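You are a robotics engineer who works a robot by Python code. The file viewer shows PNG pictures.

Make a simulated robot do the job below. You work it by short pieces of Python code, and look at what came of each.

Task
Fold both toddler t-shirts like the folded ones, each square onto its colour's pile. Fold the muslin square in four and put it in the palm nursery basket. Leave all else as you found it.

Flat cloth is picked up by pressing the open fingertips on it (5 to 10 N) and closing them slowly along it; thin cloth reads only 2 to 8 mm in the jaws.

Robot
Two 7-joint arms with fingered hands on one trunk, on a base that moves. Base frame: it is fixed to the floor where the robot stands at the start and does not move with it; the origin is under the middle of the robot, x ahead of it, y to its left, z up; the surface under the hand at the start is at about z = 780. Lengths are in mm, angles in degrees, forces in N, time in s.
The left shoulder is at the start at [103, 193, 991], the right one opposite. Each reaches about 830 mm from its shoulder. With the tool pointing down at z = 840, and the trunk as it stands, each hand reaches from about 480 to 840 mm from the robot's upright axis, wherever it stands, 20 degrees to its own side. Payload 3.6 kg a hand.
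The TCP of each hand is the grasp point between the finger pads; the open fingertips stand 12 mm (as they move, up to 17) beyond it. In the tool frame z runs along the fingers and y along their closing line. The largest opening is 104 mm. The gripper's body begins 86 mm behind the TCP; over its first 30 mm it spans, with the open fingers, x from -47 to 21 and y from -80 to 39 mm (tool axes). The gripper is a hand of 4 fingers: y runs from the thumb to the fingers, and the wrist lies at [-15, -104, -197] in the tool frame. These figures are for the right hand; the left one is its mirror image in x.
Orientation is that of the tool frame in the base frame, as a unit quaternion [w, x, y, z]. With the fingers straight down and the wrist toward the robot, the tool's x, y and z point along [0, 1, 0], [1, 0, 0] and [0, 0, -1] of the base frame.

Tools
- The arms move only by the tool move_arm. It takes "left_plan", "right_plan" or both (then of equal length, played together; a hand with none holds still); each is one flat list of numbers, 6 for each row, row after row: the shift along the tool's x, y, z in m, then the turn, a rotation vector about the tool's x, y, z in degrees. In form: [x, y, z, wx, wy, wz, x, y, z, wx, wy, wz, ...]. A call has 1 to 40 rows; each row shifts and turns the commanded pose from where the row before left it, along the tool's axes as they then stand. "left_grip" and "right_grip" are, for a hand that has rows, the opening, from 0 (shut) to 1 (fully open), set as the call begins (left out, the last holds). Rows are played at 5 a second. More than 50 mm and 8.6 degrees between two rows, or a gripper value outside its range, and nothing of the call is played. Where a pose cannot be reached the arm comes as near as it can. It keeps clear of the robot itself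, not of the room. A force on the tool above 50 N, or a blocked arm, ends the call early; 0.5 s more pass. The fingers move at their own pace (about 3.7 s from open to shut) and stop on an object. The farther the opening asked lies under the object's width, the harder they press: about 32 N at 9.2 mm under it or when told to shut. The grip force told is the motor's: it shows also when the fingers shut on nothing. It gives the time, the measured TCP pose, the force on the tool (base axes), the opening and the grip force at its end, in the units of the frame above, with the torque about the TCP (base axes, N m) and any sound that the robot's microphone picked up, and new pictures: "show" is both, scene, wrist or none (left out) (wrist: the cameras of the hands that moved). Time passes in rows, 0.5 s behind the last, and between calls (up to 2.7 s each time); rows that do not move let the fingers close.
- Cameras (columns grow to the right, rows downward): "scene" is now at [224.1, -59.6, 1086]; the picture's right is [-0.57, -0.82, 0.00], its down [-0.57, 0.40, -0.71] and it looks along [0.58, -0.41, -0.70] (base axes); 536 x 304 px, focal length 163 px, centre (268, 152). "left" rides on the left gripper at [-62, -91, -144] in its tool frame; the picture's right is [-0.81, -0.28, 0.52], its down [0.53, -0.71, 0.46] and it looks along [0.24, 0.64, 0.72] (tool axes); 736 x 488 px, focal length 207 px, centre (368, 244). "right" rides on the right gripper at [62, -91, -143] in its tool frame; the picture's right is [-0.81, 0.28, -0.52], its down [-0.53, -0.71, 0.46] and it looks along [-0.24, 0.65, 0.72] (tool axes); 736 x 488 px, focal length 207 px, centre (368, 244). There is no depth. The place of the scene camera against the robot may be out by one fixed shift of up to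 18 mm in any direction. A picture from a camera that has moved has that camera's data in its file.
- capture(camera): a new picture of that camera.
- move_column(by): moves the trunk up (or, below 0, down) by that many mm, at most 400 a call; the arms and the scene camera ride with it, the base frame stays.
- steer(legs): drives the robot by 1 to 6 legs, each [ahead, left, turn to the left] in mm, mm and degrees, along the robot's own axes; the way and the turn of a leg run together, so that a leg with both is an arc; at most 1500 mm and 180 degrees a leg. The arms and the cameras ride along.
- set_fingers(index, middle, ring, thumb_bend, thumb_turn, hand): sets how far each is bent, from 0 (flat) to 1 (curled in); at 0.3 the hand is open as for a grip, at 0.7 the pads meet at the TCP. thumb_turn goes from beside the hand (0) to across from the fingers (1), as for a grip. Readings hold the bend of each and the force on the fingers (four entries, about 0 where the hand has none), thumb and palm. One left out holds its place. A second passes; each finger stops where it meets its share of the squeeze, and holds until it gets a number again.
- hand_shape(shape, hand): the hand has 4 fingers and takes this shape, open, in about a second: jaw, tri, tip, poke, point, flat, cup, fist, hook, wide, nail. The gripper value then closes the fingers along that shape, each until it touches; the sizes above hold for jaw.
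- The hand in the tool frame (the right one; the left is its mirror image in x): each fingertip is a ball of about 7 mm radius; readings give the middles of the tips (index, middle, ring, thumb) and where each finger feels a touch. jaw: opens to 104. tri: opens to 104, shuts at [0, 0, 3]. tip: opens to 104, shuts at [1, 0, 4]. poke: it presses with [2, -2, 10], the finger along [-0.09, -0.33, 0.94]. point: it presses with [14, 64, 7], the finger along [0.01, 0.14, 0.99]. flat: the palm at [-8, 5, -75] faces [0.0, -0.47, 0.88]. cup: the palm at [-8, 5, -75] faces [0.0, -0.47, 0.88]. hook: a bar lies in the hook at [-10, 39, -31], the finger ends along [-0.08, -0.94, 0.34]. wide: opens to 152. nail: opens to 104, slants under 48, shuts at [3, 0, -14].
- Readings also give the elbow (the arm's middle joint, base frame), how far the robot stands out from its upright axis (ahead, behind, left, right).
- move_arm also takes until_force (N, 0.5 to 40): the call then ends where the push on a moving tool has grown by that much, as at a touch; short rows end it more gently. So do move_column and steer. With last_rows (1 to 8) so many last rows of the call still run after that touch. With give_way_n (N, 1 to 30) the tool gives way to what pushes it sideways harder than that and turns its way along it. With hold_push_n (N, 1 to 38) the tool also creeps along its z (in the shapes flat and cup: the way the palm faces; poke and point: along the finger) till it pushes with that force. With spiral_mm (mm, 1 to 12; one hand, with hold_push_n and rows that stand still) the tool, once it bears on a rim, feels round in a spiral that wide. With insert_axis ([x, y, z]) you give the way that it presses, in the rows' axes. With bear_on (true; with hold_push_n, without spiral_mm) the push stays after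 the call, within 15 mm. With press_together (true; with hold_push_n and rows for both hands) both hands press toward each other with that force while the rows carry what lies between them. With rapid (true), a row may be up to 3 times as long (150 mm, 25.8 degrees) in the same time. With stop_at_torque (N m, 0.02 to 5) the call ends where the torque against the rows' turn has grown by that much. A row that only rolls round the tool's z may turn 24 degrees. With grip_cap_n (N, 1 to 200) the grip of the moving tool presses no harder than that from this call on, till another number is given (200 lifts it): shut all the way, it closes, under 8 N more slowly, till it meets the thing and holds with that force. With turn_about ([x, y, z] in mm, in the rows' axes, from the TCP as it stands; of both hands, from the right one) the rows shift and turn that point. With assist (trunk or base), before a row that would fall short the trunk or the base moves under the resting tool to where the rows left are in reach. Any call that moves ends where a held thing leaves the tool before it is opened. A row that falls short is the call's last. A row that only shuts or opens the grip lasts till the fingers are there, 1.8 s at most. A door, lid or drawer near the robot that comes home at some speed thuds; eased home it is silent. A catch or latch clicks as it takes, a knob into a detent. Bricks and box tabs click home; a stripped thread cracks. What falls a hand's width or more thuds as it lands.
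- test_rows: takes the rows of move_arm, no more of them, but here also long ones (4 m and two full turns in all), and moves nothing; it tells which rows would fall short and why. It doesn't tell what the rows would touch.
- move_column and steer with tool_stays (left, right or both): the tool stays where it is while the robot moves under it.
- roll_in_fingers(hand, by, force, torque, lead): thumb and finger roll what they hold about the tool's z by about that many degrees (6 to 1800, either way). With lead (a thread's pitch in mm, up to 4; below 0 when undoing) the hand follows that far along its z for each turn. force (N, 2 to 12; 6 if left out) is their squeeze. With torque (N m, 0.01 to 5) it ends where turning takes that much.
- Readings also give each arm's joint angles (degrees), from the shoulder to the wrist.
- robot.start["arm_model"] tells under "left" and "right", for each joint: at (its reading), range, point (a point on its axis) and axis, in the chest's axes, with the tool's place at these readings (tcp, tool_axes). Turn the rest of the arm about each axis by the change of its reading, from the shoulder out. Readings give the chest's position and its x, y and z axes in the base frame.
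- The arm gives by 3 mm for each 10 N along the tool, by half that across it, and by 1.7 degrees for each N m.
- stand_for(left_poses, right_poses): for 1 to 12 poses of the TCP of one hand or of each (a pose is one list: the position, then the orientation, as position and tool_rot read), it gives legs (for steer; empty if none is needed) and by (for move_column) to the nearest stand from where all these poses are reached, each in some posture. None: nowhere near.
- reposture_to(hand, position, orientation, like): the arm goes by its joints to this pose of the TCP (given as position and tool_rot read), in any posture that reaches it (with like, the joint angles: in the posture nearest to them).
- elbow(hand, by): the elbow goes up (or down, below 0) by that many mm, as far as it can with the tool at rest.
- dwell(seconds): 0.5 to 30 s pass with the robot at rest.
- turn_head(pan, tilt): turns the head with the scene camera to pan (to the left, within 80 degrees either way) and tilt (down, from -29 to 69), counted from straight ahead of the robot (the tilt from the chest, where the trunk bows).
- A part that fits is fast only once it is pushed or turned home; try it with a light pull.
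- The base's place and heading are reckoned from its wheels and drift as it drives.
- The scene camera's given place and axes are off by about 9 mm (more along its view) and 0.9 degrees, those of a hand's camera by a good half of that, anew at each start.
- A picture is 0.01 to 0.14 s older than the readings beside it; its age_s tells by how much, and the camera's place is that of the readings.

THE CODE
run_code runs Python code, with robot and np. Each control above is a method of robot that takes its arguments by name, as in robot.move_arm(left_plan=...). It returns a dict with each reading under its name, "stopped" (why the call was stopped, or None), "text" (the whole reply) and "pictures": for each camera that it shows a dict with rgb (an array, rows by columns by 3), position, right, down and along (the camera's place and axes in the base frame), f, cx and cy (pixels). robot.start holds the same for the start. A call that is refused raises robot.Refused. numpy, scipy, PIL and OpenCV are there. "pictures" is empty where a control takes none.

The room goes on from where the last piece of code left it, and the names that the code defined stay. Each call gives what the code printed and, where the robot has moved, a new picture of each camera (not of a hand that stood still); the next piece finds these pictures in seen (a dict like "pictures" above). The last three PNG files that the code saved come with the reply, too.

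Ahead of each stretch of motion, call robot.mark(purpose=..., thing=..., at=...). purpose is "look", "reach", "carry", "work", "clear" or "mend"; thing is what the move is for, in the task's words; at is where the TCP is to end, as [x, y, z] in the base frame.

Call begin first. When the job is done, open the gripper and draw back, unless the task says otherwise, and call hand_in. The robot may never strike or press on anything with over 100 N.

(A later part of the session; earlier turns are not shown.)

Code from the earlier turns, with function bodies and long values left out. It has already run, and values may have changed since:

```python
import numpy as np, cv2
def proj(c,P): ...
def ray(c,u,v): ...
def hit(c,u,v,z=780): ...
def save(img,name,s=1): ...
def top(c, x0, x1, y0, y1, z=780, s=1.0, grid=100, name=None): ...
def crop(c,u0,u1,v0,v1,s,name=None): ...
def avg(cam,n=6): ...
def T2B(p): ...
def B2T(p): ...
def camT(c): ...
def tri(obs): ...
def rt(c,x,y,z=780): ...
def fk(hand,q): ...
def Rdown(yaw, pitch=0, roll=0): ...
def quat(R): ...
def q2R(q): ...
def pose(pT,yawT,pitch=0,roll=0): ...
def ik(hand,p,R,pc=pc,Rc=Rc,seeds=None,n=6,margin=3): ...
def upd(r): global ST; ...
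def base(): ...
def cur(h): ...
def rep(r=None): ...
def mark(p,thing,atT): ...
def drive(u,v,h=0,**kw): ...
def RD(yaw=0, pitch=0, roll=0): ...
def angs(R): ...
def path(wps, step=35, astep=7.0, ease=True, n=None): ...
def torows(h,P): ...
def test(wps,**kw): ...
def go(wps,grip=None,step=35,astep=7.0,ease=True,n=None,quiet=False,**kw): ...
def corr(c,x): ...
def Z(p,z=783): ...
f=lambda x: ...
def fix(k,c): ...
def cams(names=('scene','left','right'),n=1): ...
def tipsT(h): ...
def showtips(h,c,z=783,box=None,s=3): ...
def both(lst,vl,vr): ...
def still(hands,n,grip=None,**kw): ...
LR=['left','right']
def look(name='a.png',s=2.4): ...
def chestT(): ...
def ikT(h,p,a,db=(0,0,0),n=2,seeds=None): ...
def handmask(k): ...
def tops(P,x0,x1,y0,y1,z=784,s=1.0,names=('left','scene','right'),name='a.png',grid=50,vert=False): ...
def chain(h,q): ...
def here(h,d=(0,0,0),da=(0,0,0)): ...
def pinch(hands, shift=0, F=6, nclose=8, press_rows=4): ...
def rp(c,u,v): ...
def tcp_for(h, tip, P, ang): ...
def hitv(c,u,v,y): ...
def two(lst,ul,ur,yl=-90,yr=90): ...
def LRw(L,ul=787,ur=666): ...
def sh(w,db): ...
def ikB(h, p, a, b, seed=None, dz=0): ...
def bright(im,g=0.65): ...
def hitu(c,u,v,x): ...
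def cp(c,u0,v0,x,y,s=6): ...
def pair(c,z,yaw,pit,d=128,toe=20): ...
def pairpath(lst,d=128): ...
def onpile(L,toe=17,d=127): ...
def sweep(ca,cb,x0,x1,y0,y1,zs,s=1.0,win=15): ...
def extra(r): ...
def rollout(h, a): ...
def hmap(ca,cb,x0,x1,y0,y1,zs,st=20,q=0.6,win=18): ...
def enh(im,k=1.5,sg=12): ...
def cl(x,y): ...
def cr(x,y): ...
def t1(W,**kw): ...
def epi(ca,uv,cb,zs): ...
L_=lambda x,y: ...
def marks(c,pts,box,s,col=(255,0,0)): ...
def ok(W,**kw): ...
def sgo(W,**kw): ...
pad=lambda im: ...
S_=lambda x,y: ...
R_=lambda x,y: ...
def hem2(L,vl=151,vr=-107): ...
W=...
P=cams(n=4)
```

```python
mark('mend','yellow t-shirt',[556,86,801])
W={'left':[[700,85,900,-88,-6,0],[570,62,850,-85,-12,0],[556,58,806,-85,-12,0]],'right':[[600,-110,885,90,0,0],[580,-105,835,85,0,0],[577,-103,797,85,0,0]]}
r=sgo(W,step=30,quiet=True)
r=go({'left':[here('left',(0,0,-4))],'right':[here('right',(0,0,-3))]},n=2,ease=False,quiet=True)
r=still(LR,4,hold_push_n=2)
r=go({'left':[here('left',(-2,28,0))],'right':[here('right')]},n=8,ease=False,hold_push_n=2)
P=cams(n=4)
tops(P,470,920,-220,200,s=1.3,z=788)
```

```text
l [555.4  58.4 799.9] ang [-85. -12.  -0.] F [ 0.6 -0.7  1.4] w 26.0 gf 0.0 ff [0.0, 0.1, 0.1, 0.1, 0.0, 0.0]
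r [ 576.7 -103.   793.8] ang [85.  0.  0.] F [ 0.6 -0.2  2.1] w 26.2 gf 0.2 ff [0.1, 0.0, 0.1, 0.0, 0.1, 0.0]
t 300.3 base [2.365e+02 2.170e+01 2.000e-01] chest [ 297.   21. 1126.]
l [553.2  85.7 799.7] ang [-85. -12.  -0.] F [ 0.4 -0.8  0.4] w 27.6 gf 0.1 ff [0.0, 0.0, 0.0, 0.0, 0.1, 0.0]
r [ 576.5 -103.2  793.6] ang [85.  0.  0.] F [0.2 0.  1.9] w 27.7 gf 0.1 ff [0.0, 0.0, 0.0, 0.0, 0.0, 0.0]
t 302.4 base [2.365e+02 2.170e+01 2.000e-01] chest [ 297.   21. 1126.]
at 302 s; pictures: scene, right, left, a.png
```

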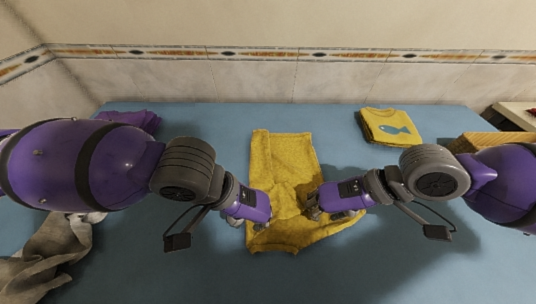

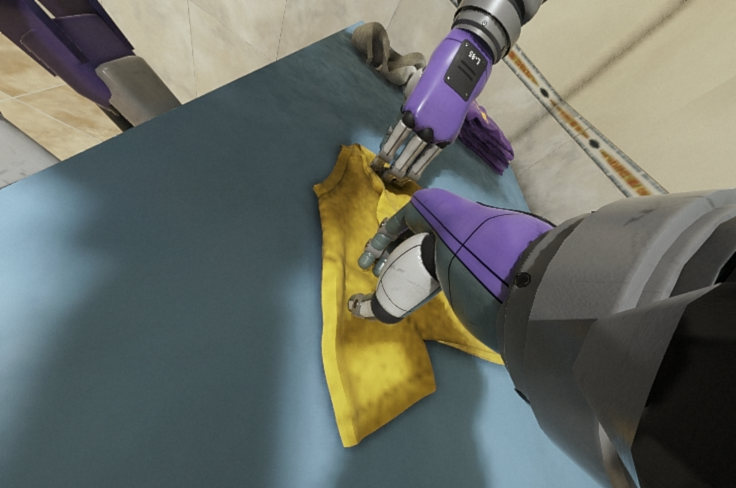

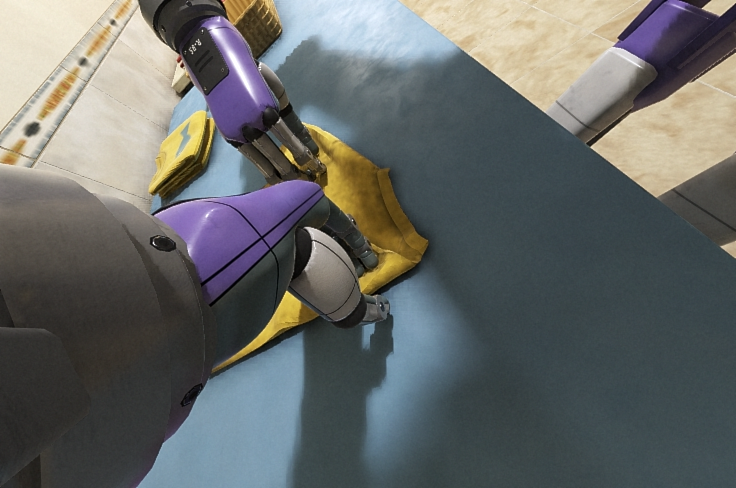

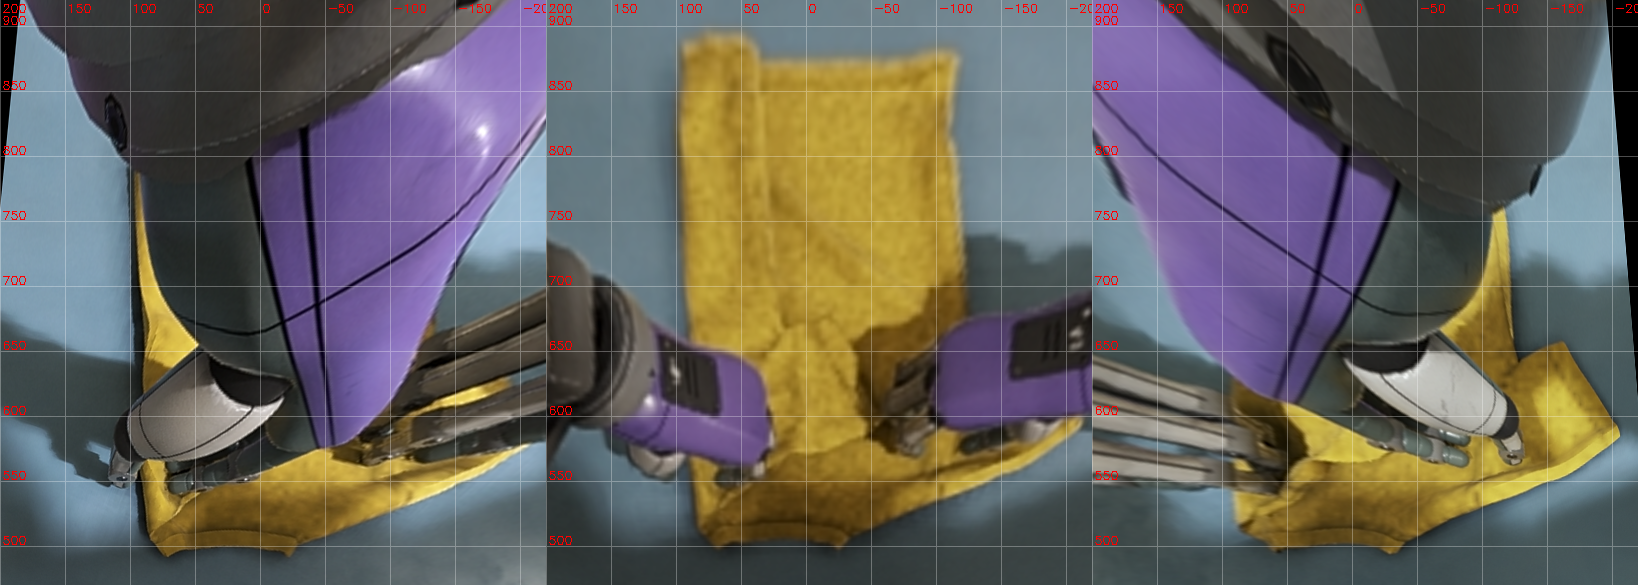

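```python
mark('reach','yellow t-shirt',[847,-94,795])
W={'left':[here('left',(0,0,40)),[560,60,880,-78,-4,0],[590,-60,890,-65,0,0]],
   'right':[here('right',(0,0,40)),[700,-115,890,90,0,0],[835,-100,890,90,0,0]]}
r=sgo(W,step=34,astep=8)
P=cams(n=4)
tops(P,470,920,-240,150,s=1.4,z=786)
```

```text
l [590.4 -59.6 890.4] ang [-65.   0.  -0.] F [ 0.5 -0.   0. ] w 27.2 gf 0.0 ff [0.0, 0.1, 0.1, 0.1, 0.0, 0.1]
r [834.7 -99.9 889.8] ang [90.  0.  0.] F [ 0.6 -0.1  0.3] w 23.6 gf 0.0 ff [0.1, 0.0, 0.0, 0.0, 0.0, 0.0]
t 305.4 base [2.365e+02 2.170e+01 2.000e-01] chest [ 297.   21. 1125.]
at 305 s; pictures: scene, right, left, a.png
```

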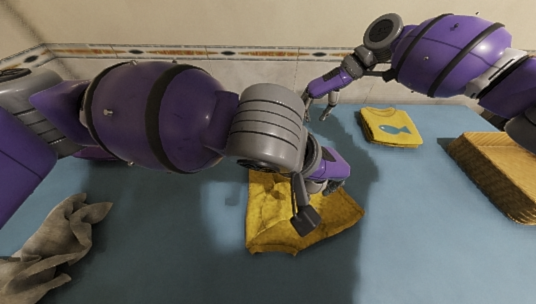

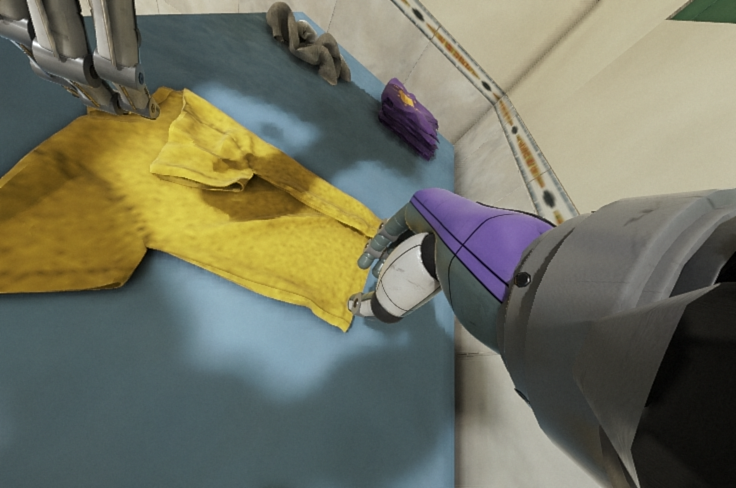

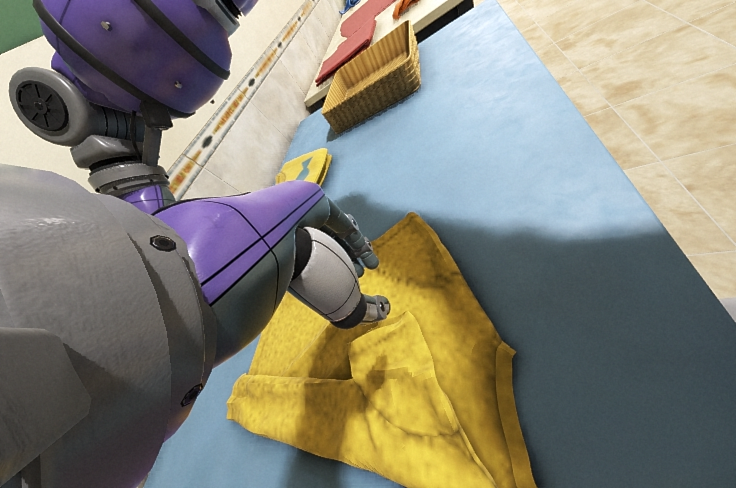

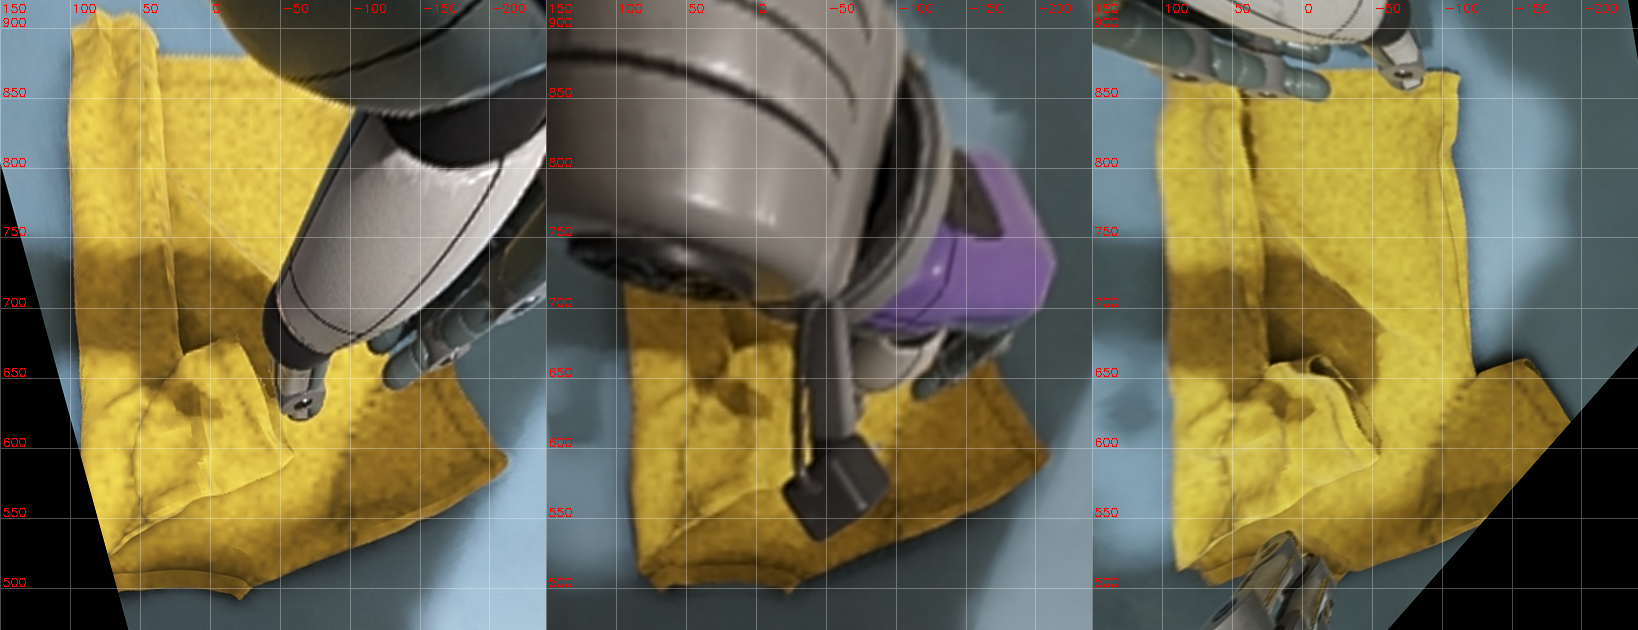

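```python
W={'left':[[603,-160,850,-59,0,0],[606,-176,815,-58,0,0],[606,-176,795,-58,0,0]],
   'right':[[843,-95,850,90,0,0],[845,-93,815,90,0,0],[845,-93,795,90,0,0]]}
r=sgo(W,step=24,quiet=True,grip=0.255)
print(tipsT('left').round().tolist(),tipsT('right').round().tolist())
mark('work','yellow t-shirt',[597,-6,814])
r=pinch(LR,shift={'left':-11,'right':11},nclose=5,press_rows=3)
r=go({'right':[[845,-77,815,90,0,0]],'left':[[599,-150,845,-62,0,0]]},step=16)
```

```text
[[613.0, -197.0, 791.0], [627.0, -188.0, 791.0], [641.0, -179.0, 795.0], [596.0, -158.0, 792.0]] [[839.0, -73.0, 790.0], [857.0, -72.0, 791.0], [873.0, -73.0, 794.0], [845.0, -114.0, 792.0]]
pressed [([607.2, -176.2, 792.5], 6.9), ([845.7, -92.7, 793.3], 4.7)]
l [ 600.9 -166.3  793.5] ang [-58.   0.   0.] F [0.2 1.  7.5] w 0.0 gf 32.4 ff [0.0, 0.0, 0.1, 0.0, 0.0, 0.1]
r [846.6 -81.5 793.7] ang [90.  0. -0.] F [-0.1 -0.9  5.7] w 0.0 gf 32.0 ff [0.1, 0.0, 0.0, 0.0, 0.0, 0.0]
t 310.8 base [2.365e+02 2.170e+01 2.000e-01] chest [ 296.   22. 1126.]
l [ 599.4 -149.7  841.9] ang [-62.  -0.  -0.] F [ 0.7 -0.3 -0.5] w 0.0 gf 31.9 ff [0.0, 0.0, 0.0, 0.0, 0.0, 0.1]
r [844.8 -77.2 812. ] ang [90.  0.  0.] F [ 0.  -0.4  0.4] w 0.0 gf 32.1 ff [0.1, 0.0, 0.1, 0.0, 0.1, 0.0]
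t 312.5 base [2.365e+02 2.170e+01 2.000e-01] chest [ 297.   21. 1126.]
at 313 s; pictures: scene, right, left
```

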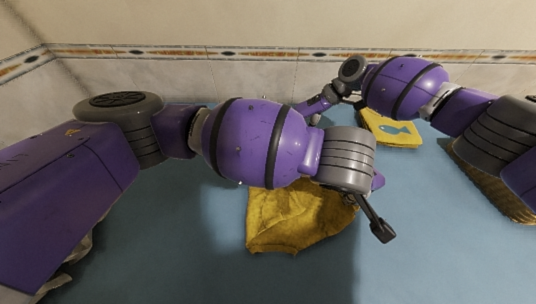

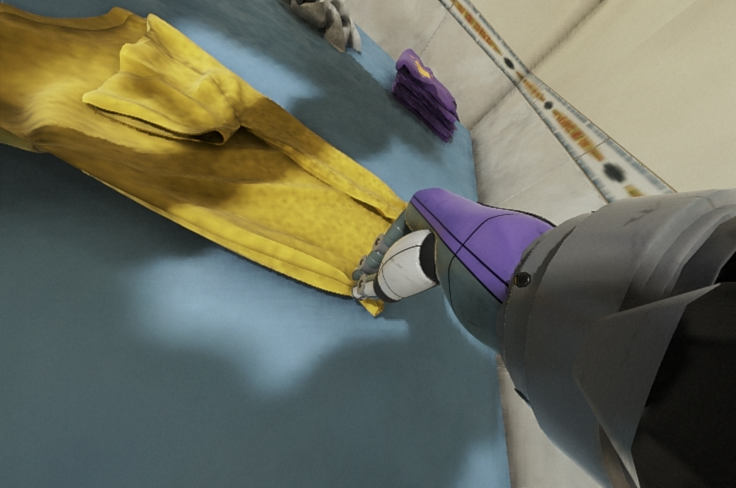

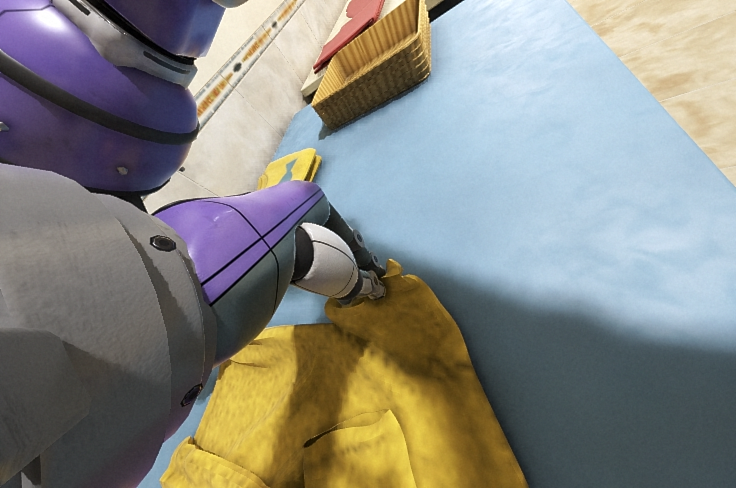

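```python
W={'right':[[845,-68,828,90,-5,0],[845,-54,833,90,-12,0],[845,-41,826,90,-20,0],[845,-31,808,90,-25,0]],
   'left':[[597,-118,870,-75,3,0],[594,-72,880,-90,8,0],[591,-32,858,-103,14,0],[589,-5,819,-112,18,0]]}
r=sgo(W,step=15,astep=4.5)
P=cams(n=4)
tops(P,470,920,-160,150,s=1.4,z=790)
```

```text
l [589.4  -5.7 819.1] ang [-112.   18.    0.] F [ 0.6 -0.3  0.1] w 0.0 gf 32.1 ff [0.0, 0.0, 0.1, 0.0, 0.0, 0.1]
r [844.8 -31.4 807.7] ang [ 90. -25.  -0.] F [0.3 0.4 0.1] w 0.0 gf 31.9 ff [0.0, 0.1, 0.0, 0.0, 0.0, 0.0]
t 316.0 base [2.365e+02 2.170e+01 2.000e-01] chest [ 297.   21. 1125.]
at 316 s; pictures: scene, right, left, a.png
```

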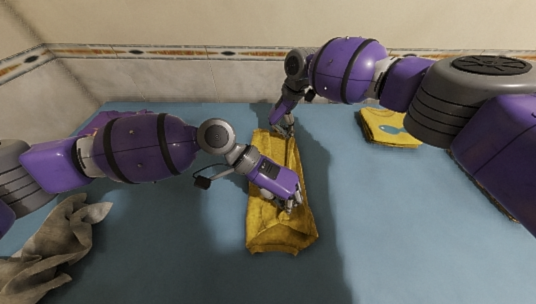

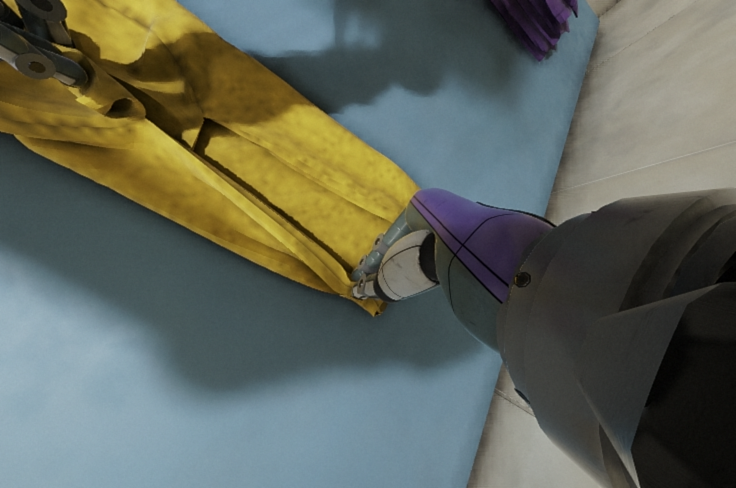

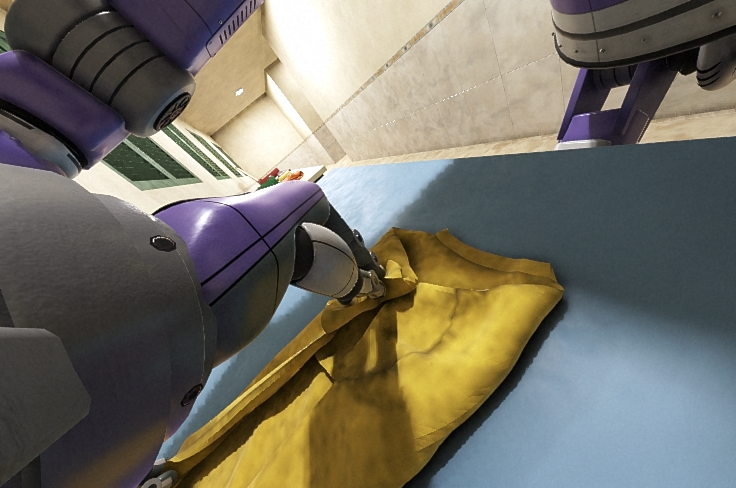

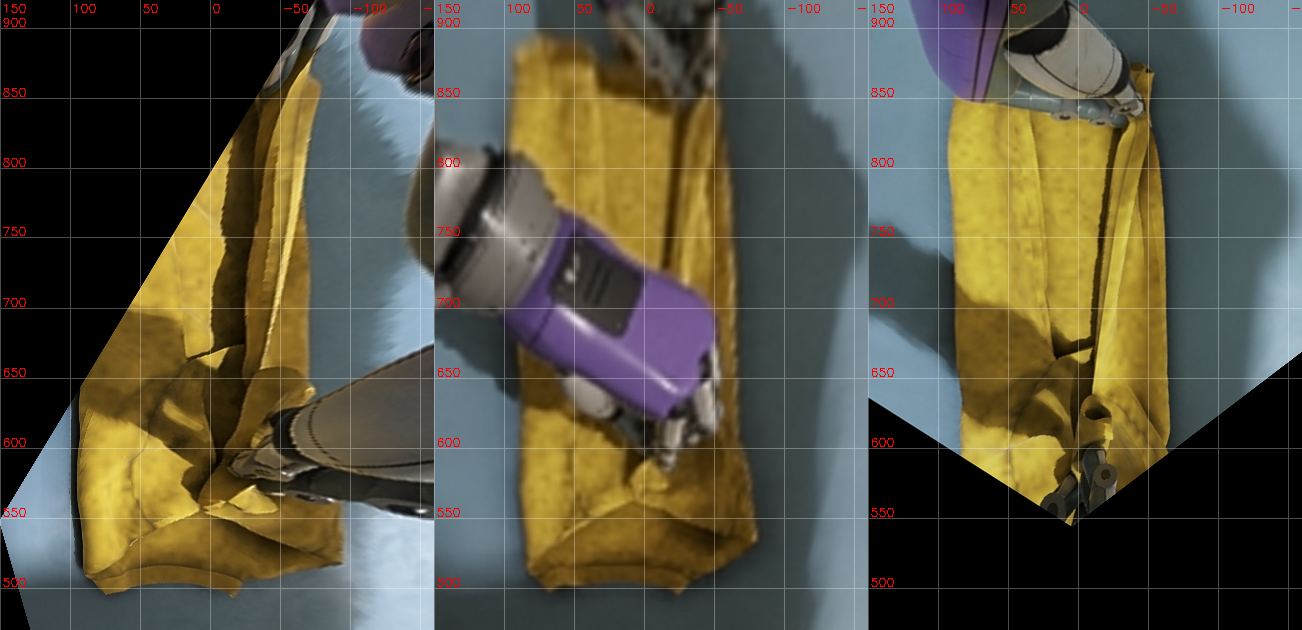

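```python
mark('clear','yellow t-shirt',[800,-40,900])
r=go({'right':[[845,-24,809,90,-18,0]],'left':[[592,3,817,-112,8,0]]},n=5,ease=False,grip=0.25,quiet=True)
W={'right':[[845,-8,806,90,-5,0],[845,14,805,90,0,0],[845,20,840,90,0,0],[820,-60,900,75,0,0]],
   'left':[[600,26,811,-112,0,0],[614,64,810,-112,-3,0],[614,68,845,-110,0,0],[640,130,900,-85,0,0]]}
r=sgo(W,step=16)
P=cams(n=4)
tops(P,470,920,-160,150,s=1.4,z=790)
```

```text
l [639.6 129.5 899.8] ang [-85.   0.   0.] F [ 0.4 -0.5 -0.1] w 27.6 gf 0.0 ff [0.1, 0.0, 0.1, 0.1, 0.0, 0.1]
r [819.2 -58.9 900.9] ang [75.  0. -0.] F [ 0.3 -0.3  0.2] w 26.6 gf 0.0 ff [0.0, 0.1, 0.1, 0.0, 0.0, 0.0]
t 321.0 base [2.365e+02 2.170e+01 2.000e-01] chest [ 297.   21. 1125.]
at 321 s; pictures: scene, right, left, a.png
```

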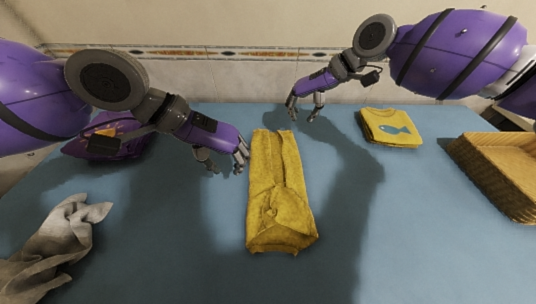

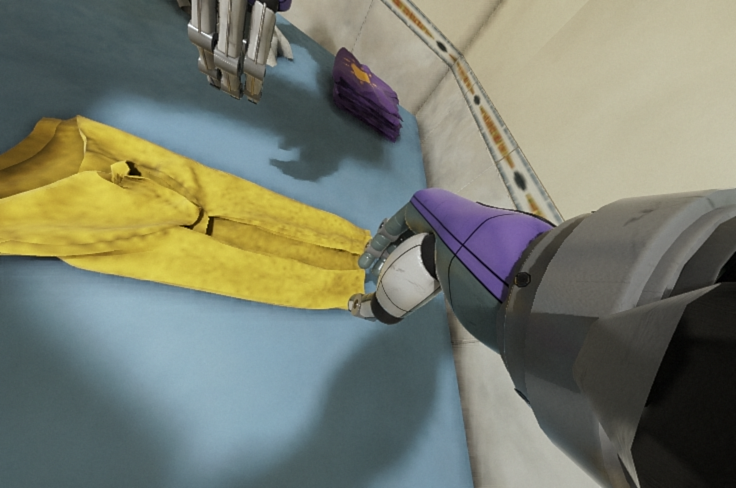

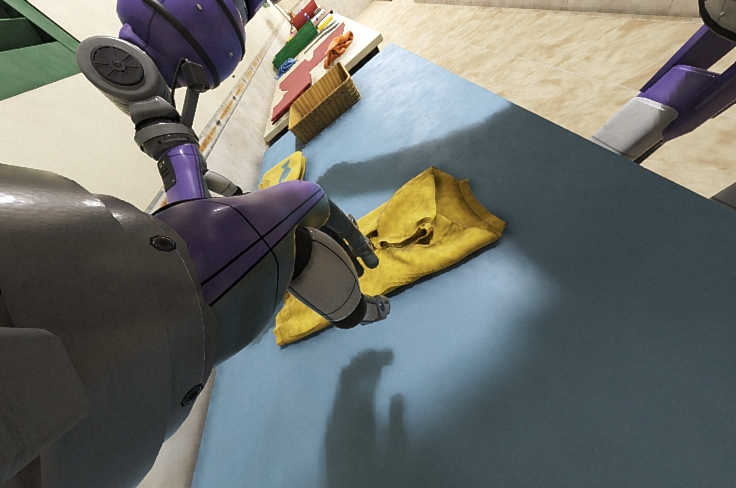

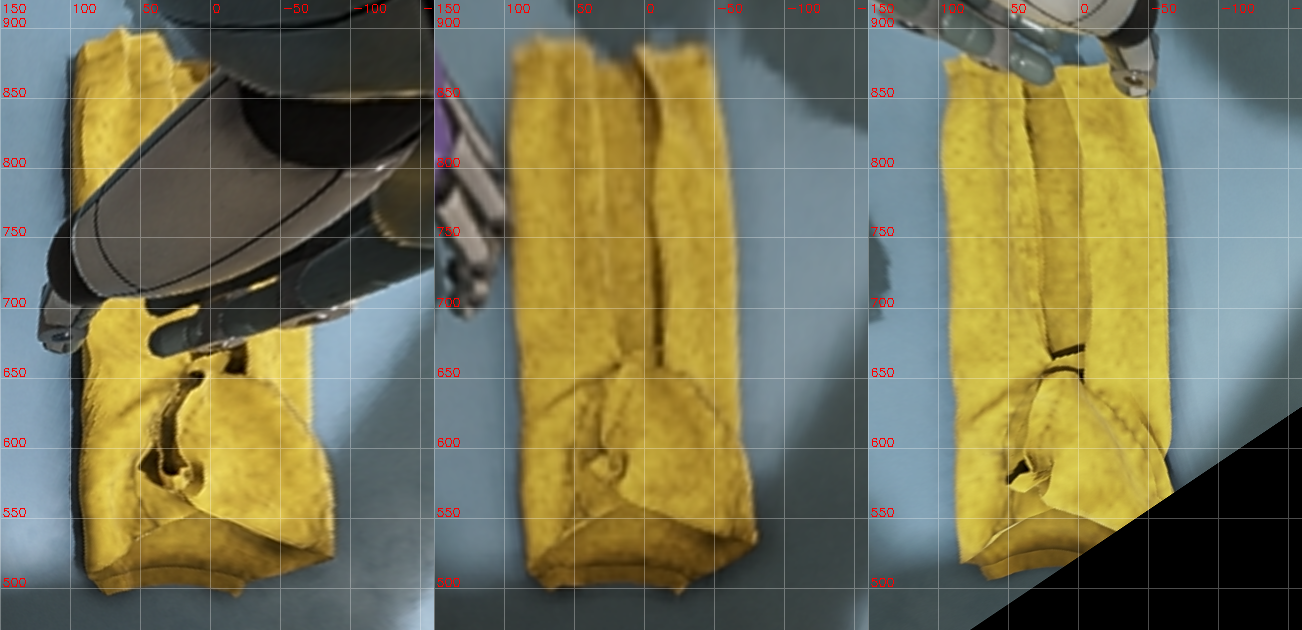

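```python
P=cams(n=8)
def tt(pl,pr,ps=None,z=790):
    o=[rt(P['left'],*pl,z),rt(P['right'],*pr,z)]
    if ps:o.append(rt(P['scene'],*ps,z))
    return tri(o)
print(tt((583,27),(570,30),(582,25)),tt((652,8),(657,25),(660,15)))
hmap(P['scene'],P['right'],540,700,-90,110,np.arange(780,830,2.0),st=20,q=0.55,win=20)
a=crop(P['left'],350,520,155,300,5);b=crop(P['right'],0,230,105,280,4.14)
h=724
save(np.hstack([pad(enh(x,1.2,25)) for x in(a,b)]),'b.png')
```

```text
(array([579.2,  26.7, 795.8]), array([5.2, 4.9, 1.7])) (array([654.7,  16.6, 799. ]), array([5.7, 5.8, 1.3]))
      100   80   60   40   20    0  -20  -40  -60  -80
 690  790  792  794  796    .    .  800  800  796  796
 670  794    .  796  796  796    .    .  802  798  798
 650  792    .  798  796  796    .  804    .  796  796
 630  792  792  798  796  798  794  808  808  796  796
 610  790  790  796    .    .  794    .  808    .    .
 590  790  792    .  802    .  802  810    .    .    .
 570  790  790    .    .    .  796    .    .    .    .
 550  790  792    .    .    .  796    .    .    .    .
at 321 s; pictures: b.png
```

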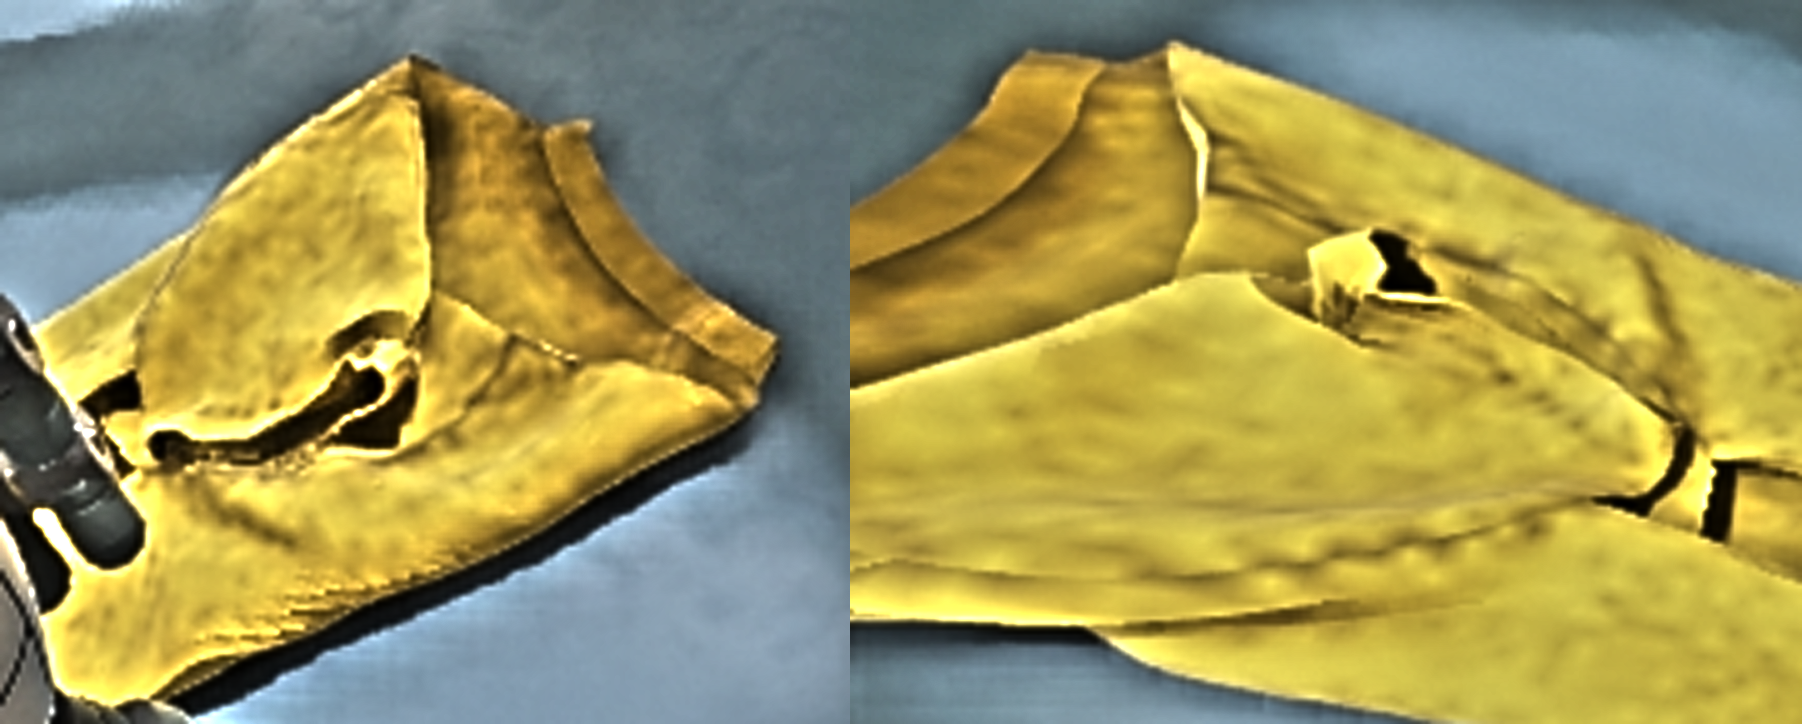

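```python
mark('mend','yellow t-shirt',[592,52,806])
W={'left':[[605,60,870,-90,-8,0],[592,27,830,-90,-12,0],[592,26,808,-90,-12,0]],'right':[[740,-25,870,80,0,0],[715,-8,830,85,0,0],[712,-6,799,85,0,0]]}
r=sgo(W,step=28,quiet=True)
r=still(LR,8,hold_push_n=1.6)
r=go({'left':[here('left',(0,27,0))],'right':[here('right')]},n=8,ease=False,hold_push_n=1.3)
mark('reach','yellow t-shirt',[856,-28,797])
W={'left':[here('left',(0,2,40)),[680,95,900,-55,0,0],[745,88,900,-22,0,-5]],'right':[here('right',(0,0,40)),[735,-50,900,55,0,0],[745,-45,900,22,0,5]]}
r=sgo(W,step=30,astep=8)
P=cams(n=6)
tops(P,470,920,-160,150,s=1.4,z=790)
```

```text
l [591.6  27.5 803.5] ang [-90. -12.  -0.] F [ 0.3 -0.4  0.4] w 27.6 gf 0.1 ff [0.1, 0.0, 0.0, 0.1, 0.1, 0.0]
r [711.7  -6.4 795.5] ang [85. -0. -0.] F [0.2 0.  1.6] w 26.8 gf 0.1 ff [0.0, 0.0, 0.1, 0.0, 0.1, 0.0]
t 325.2 base [2.365e+02 2.170e+01 2.000e-01] chest [ 297.   21. 1125.]
l [591.2  54.2 802.8] ang [-90. -12.  -0.] F [ 0.3 -0.5  0.5] w 26.8 gf 0.0 ff [0.1, 0.1, 0.0, 0.0, 0.1, 0.0]
r [711.6  -6.3 795.9] ang [85. -0. -0.] F [0.3 0.1 0.5] w 28.9 gf 6.0 ff [0.1, 0.0, 0.0, 0.1, 0.1, 0.0]
t 327.3 base [2.365e+02 2.170e+01 2.000e-01] chest [ 297.   21. 1125.]
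l [745.6  88.6 900.2] ang [-22.  -0.  -5.] F [ 0.2 -0.2  0.1] w 27.2 gf 0.0 ff [0.0, 0.1, 0.1, 0.0, 0.1, 0.0]
r [745.5 -45.3 899.7] ang [22. -0.  5.] F [ 0.3 -0.  -0.1] w 24.9 gf 0.0 ff [0.0, 0.0, 0.0, 0.0, 0.0, 0.0]
t 330.9 base [2.365e+02 2.170e+01 2.000e-01] chest [ 297.   21. 1125.]
at 331 s; pictures: scene, right, left, a.png
```

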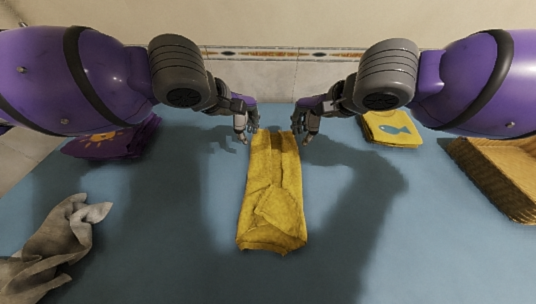

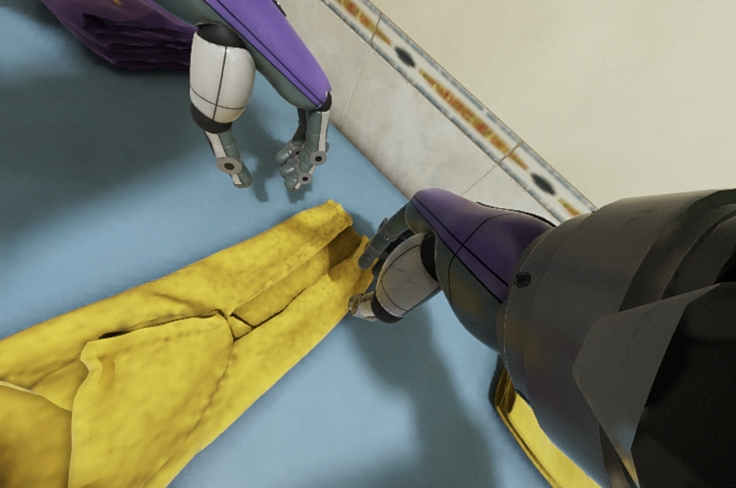

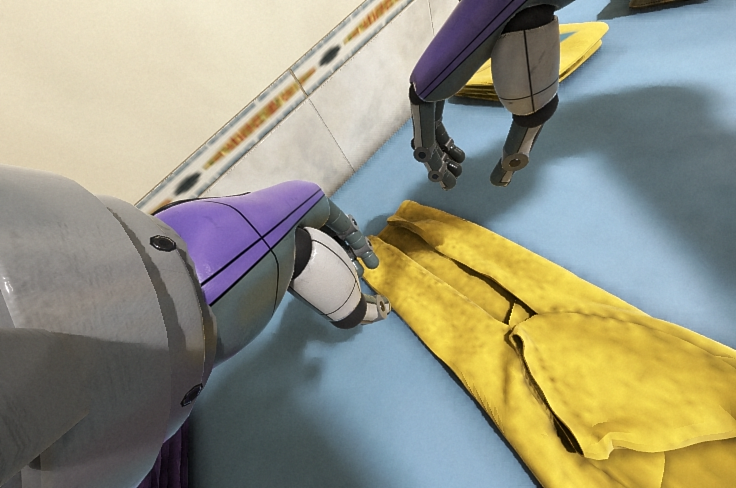

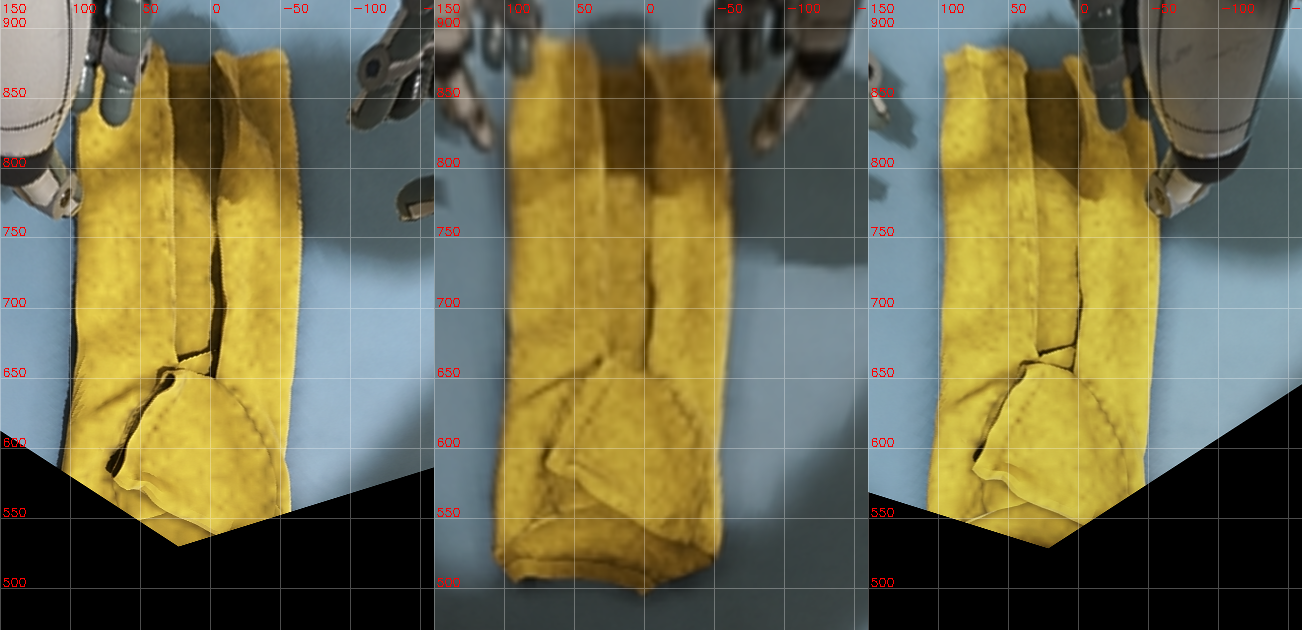

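```python
r=drive(120,22,0)
AL=[-20,0,-5];AR=[20,0,5]
def two2(L,vl=73,vr=-31,toe=20,rl=5): return {'left':[[w[0],vl+(w[3] if len(w)>3 else 0),w[1],-toe,w[2],-rl] for w in L],'right':[[w[0],vr+(w[3] if len(w)>3 else 0),w[1],toe,w[2],rl] for w in L]}
print(ok(two2([[853,850,0],[853,797,0],[780,870,0],[700,935,10,4],[620,870,20,7],[562,822,25,8]]),step=35))
r=sgo(two2([[800,875,0],[850,835,0],[851,812,0]]),step=32,grip=0.255)
P3=cams(('left','right'),n=3)
save(np.hstack([showtips('left',P3['left'],z=786),showtips('right',P3['right'],z=786)]),'a.png')
```

```text
l [631.   88.9 900.4] ang [-22.   0.  -5.] F [ 0.5 -0.2 -0.1] w 27.2 gf 0.0 ff [0.0, 0.0, 0.1, 0.0, 0.0, 0.0]
r [631.4 -45.3 899.9] ang [22. -0.  5.] F [ 0.2 -0.1 -0.2] w 24.9 gf 0.0 ff [0.0, 0.1, 0.0, 0.1, 0.1, 0.0]
t 332.5 base [1.223e+02 2.170e+01 1.000e-01] chest [ 183.   22. 1125.]
True
l [851.5  73.2 811.2] ang [-20.   0.  -5.] F [ 0.4 -0.2  0.1] w 27.2 gf 0.1 ff [0.0, 0.0, 0.1, 0.0, 0.0, 0.1]
r [851.2 -31.  811.3] ang [20. -0.  5.] F [ 0.3 -0.1  0. ] w 25.3 gf 0.0 ff [0.0, 0.1, 0.0, 0.0, 0.1, 0.1]
t 335.1 base [1.219e+02 2.180e+01 1.000e-01] chest [ 183.   22. 1126.]
at 335 s; pictures: scene, right, left, a.png
```

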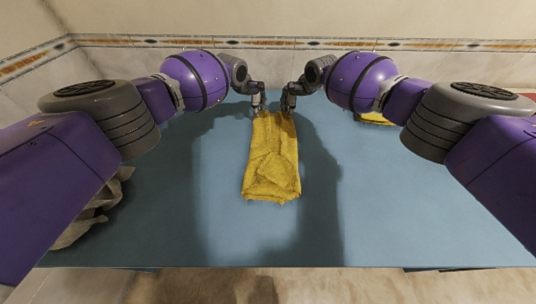

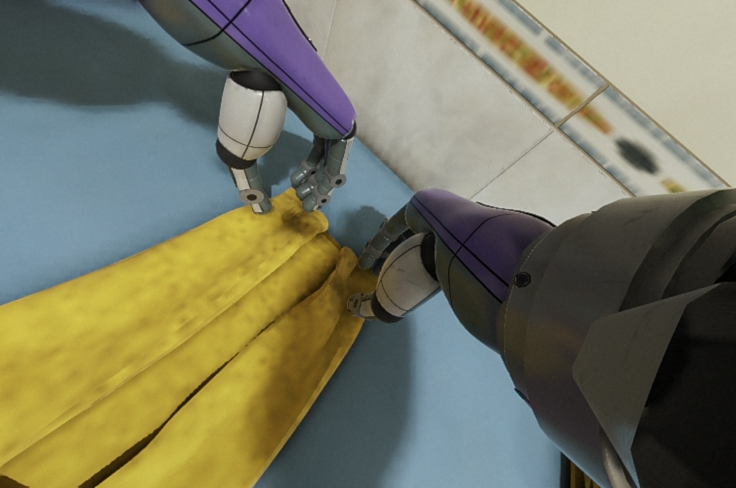

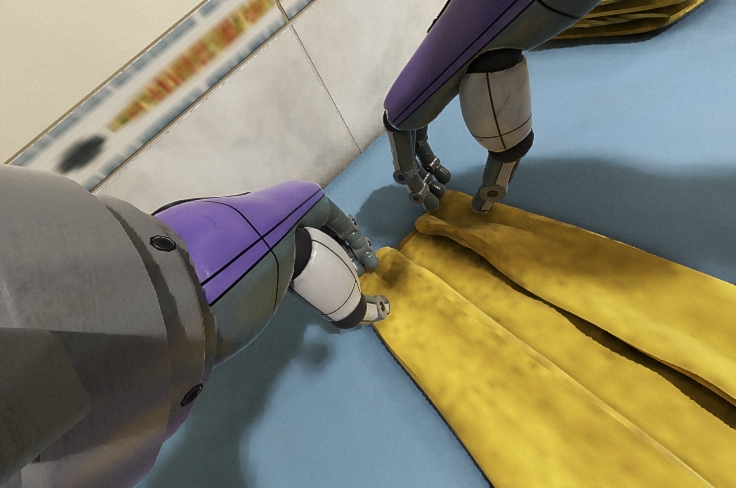

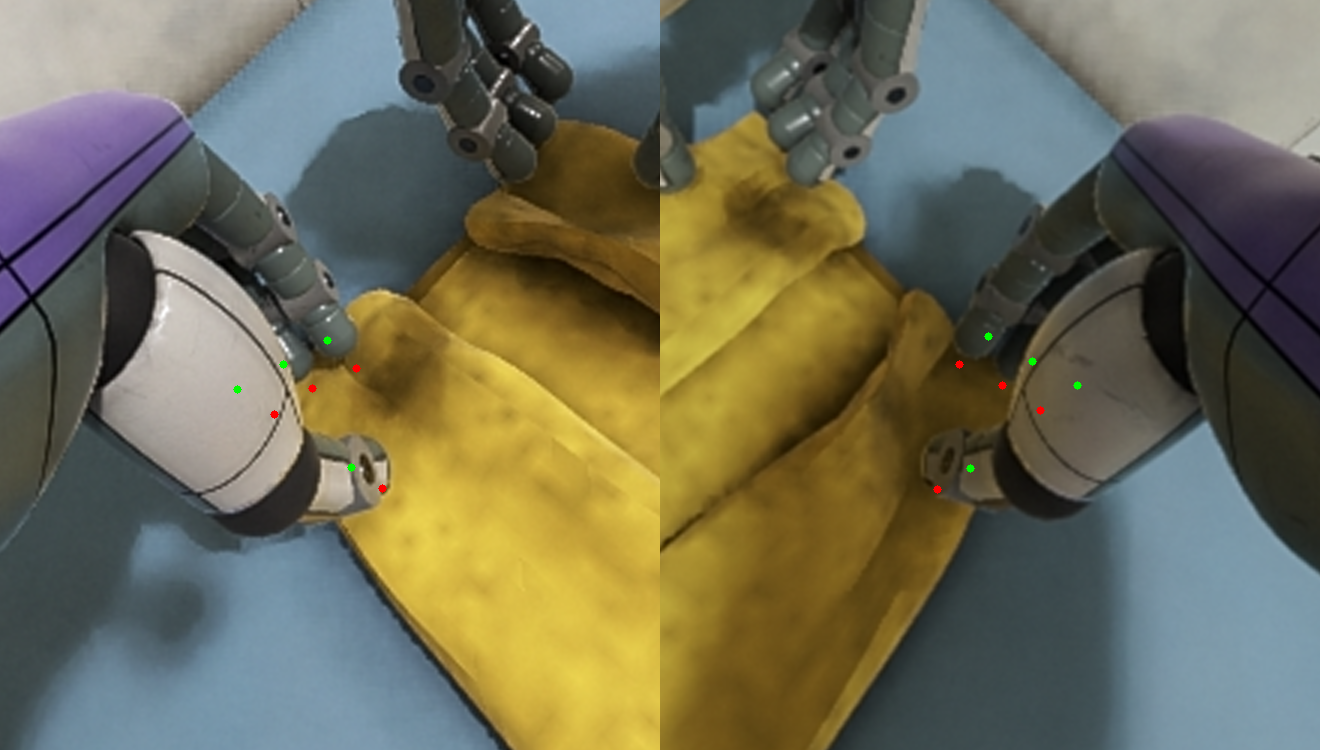

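```python
r=go(two2([[850,797,0]]),n=3,ease=False,quiet=True)
mark('work','yellow t-shirt',[562,-25,820])
r=pinch(LR,shift=-11,nclose=5,press_rows=3)
r=sgo(two2([[832,818,0],[795,860,0]],vl=76,vr=-34),step=20)
```

```text
pressed [([850.0, 72.8, 795.5], 3.8), ([850.3, -30.2, 796.2], 3.6)]
l [839.1  75.7 795.7] ang [-20.   0.  -5.] F [ 1.1 -0.1  7.2] w 0.0 gf 31.7 ff [0.0, 0.0, 0.1, 0.1, 0.0, 0.0]
r [840.4 -33.5 794.9] ang [20.  1.  5.] F [1.8 0.7 7.6] w 4.0 gf 32.0 ff [0.0, 0.0, 0.1, 0.1, 0.1, 0.0]
t 339.4 base [1.218e+02 2.180e+01 1.000e-01] chest [ 182.   22. 1126.]
l [795.8  77.2 856.5] ang [-20.  -0.  -5.] F [ 0.6 -0.3 -0.1] w 0.0 gf 31.7 ff [0.0, 0.0, 0.0, 0.1, 0.1, 0.0]
r [794.4 -34.4 855.7] ang [20. -0.  5.] F [ 0.5 -0.2 -0.2] w 0.0 gf 31.3 ff [0.0, 0.0, 0.0, 0.1, 0.0, 0.0]
t 341.8 base [1.219e+02 2.180e+01 1.000e-01] chest [ 183.   22. 1125.]
at 342 s; pictures: scene, right, left
```

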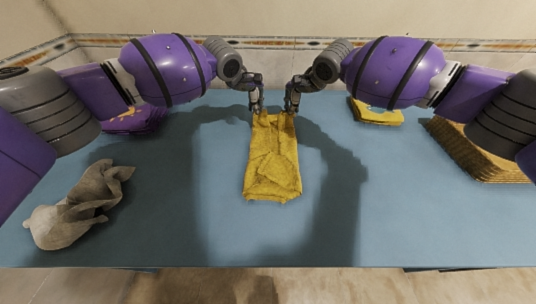

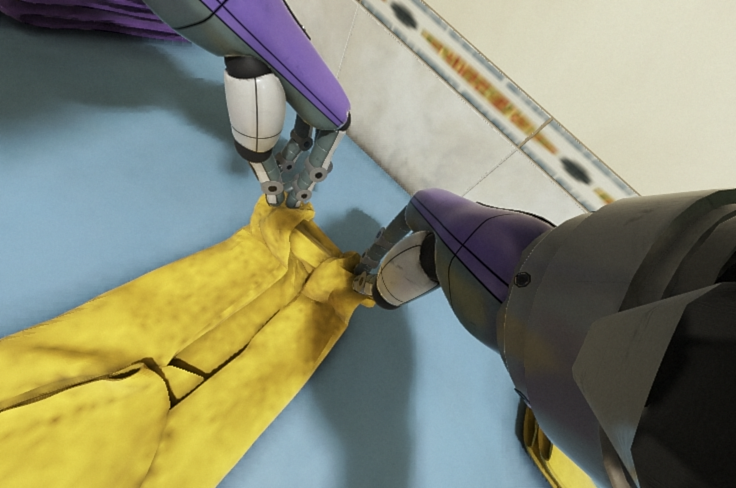

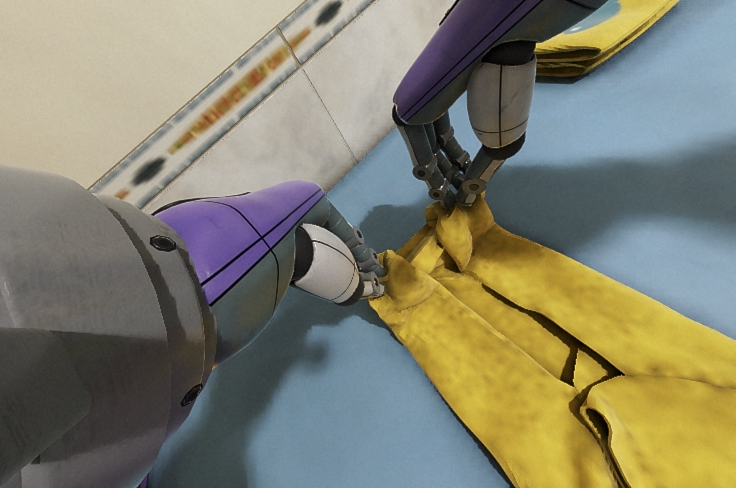

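```python
r=sgo(two2([[750,905,4,1],[700,932,10,3],[625,878,18,5],[580,838,22,6],[562,821,22,6]],vl=76,vr=-34),step=20)
P=cams(n=6)
tops(P,470,760,-100,150,s=2,z=795)
```

```text
l [561.9  81.7 819.7] ang [-20.  22.  -5.] F [ 0.6 -0.2  0.4] w 0.0 gf 31.9 ff [0.0, 0.0, 0.0, 0.1, 0.0, 0.0]
r [561.8 -28.2 821.4] ang [20. 22.  5.] F [-0.  -0.3  0.3] w 0.0 gf 31.8 ff [0.0, 0.0, 0.0, 0.0, 0.0, 0.1]
t 346.1 base [1.219e+02 2.180e+01 1.000e-01] chest [ 183.   22. 1124.]
at 347 s; pictures: scene, right, left, a.png
```

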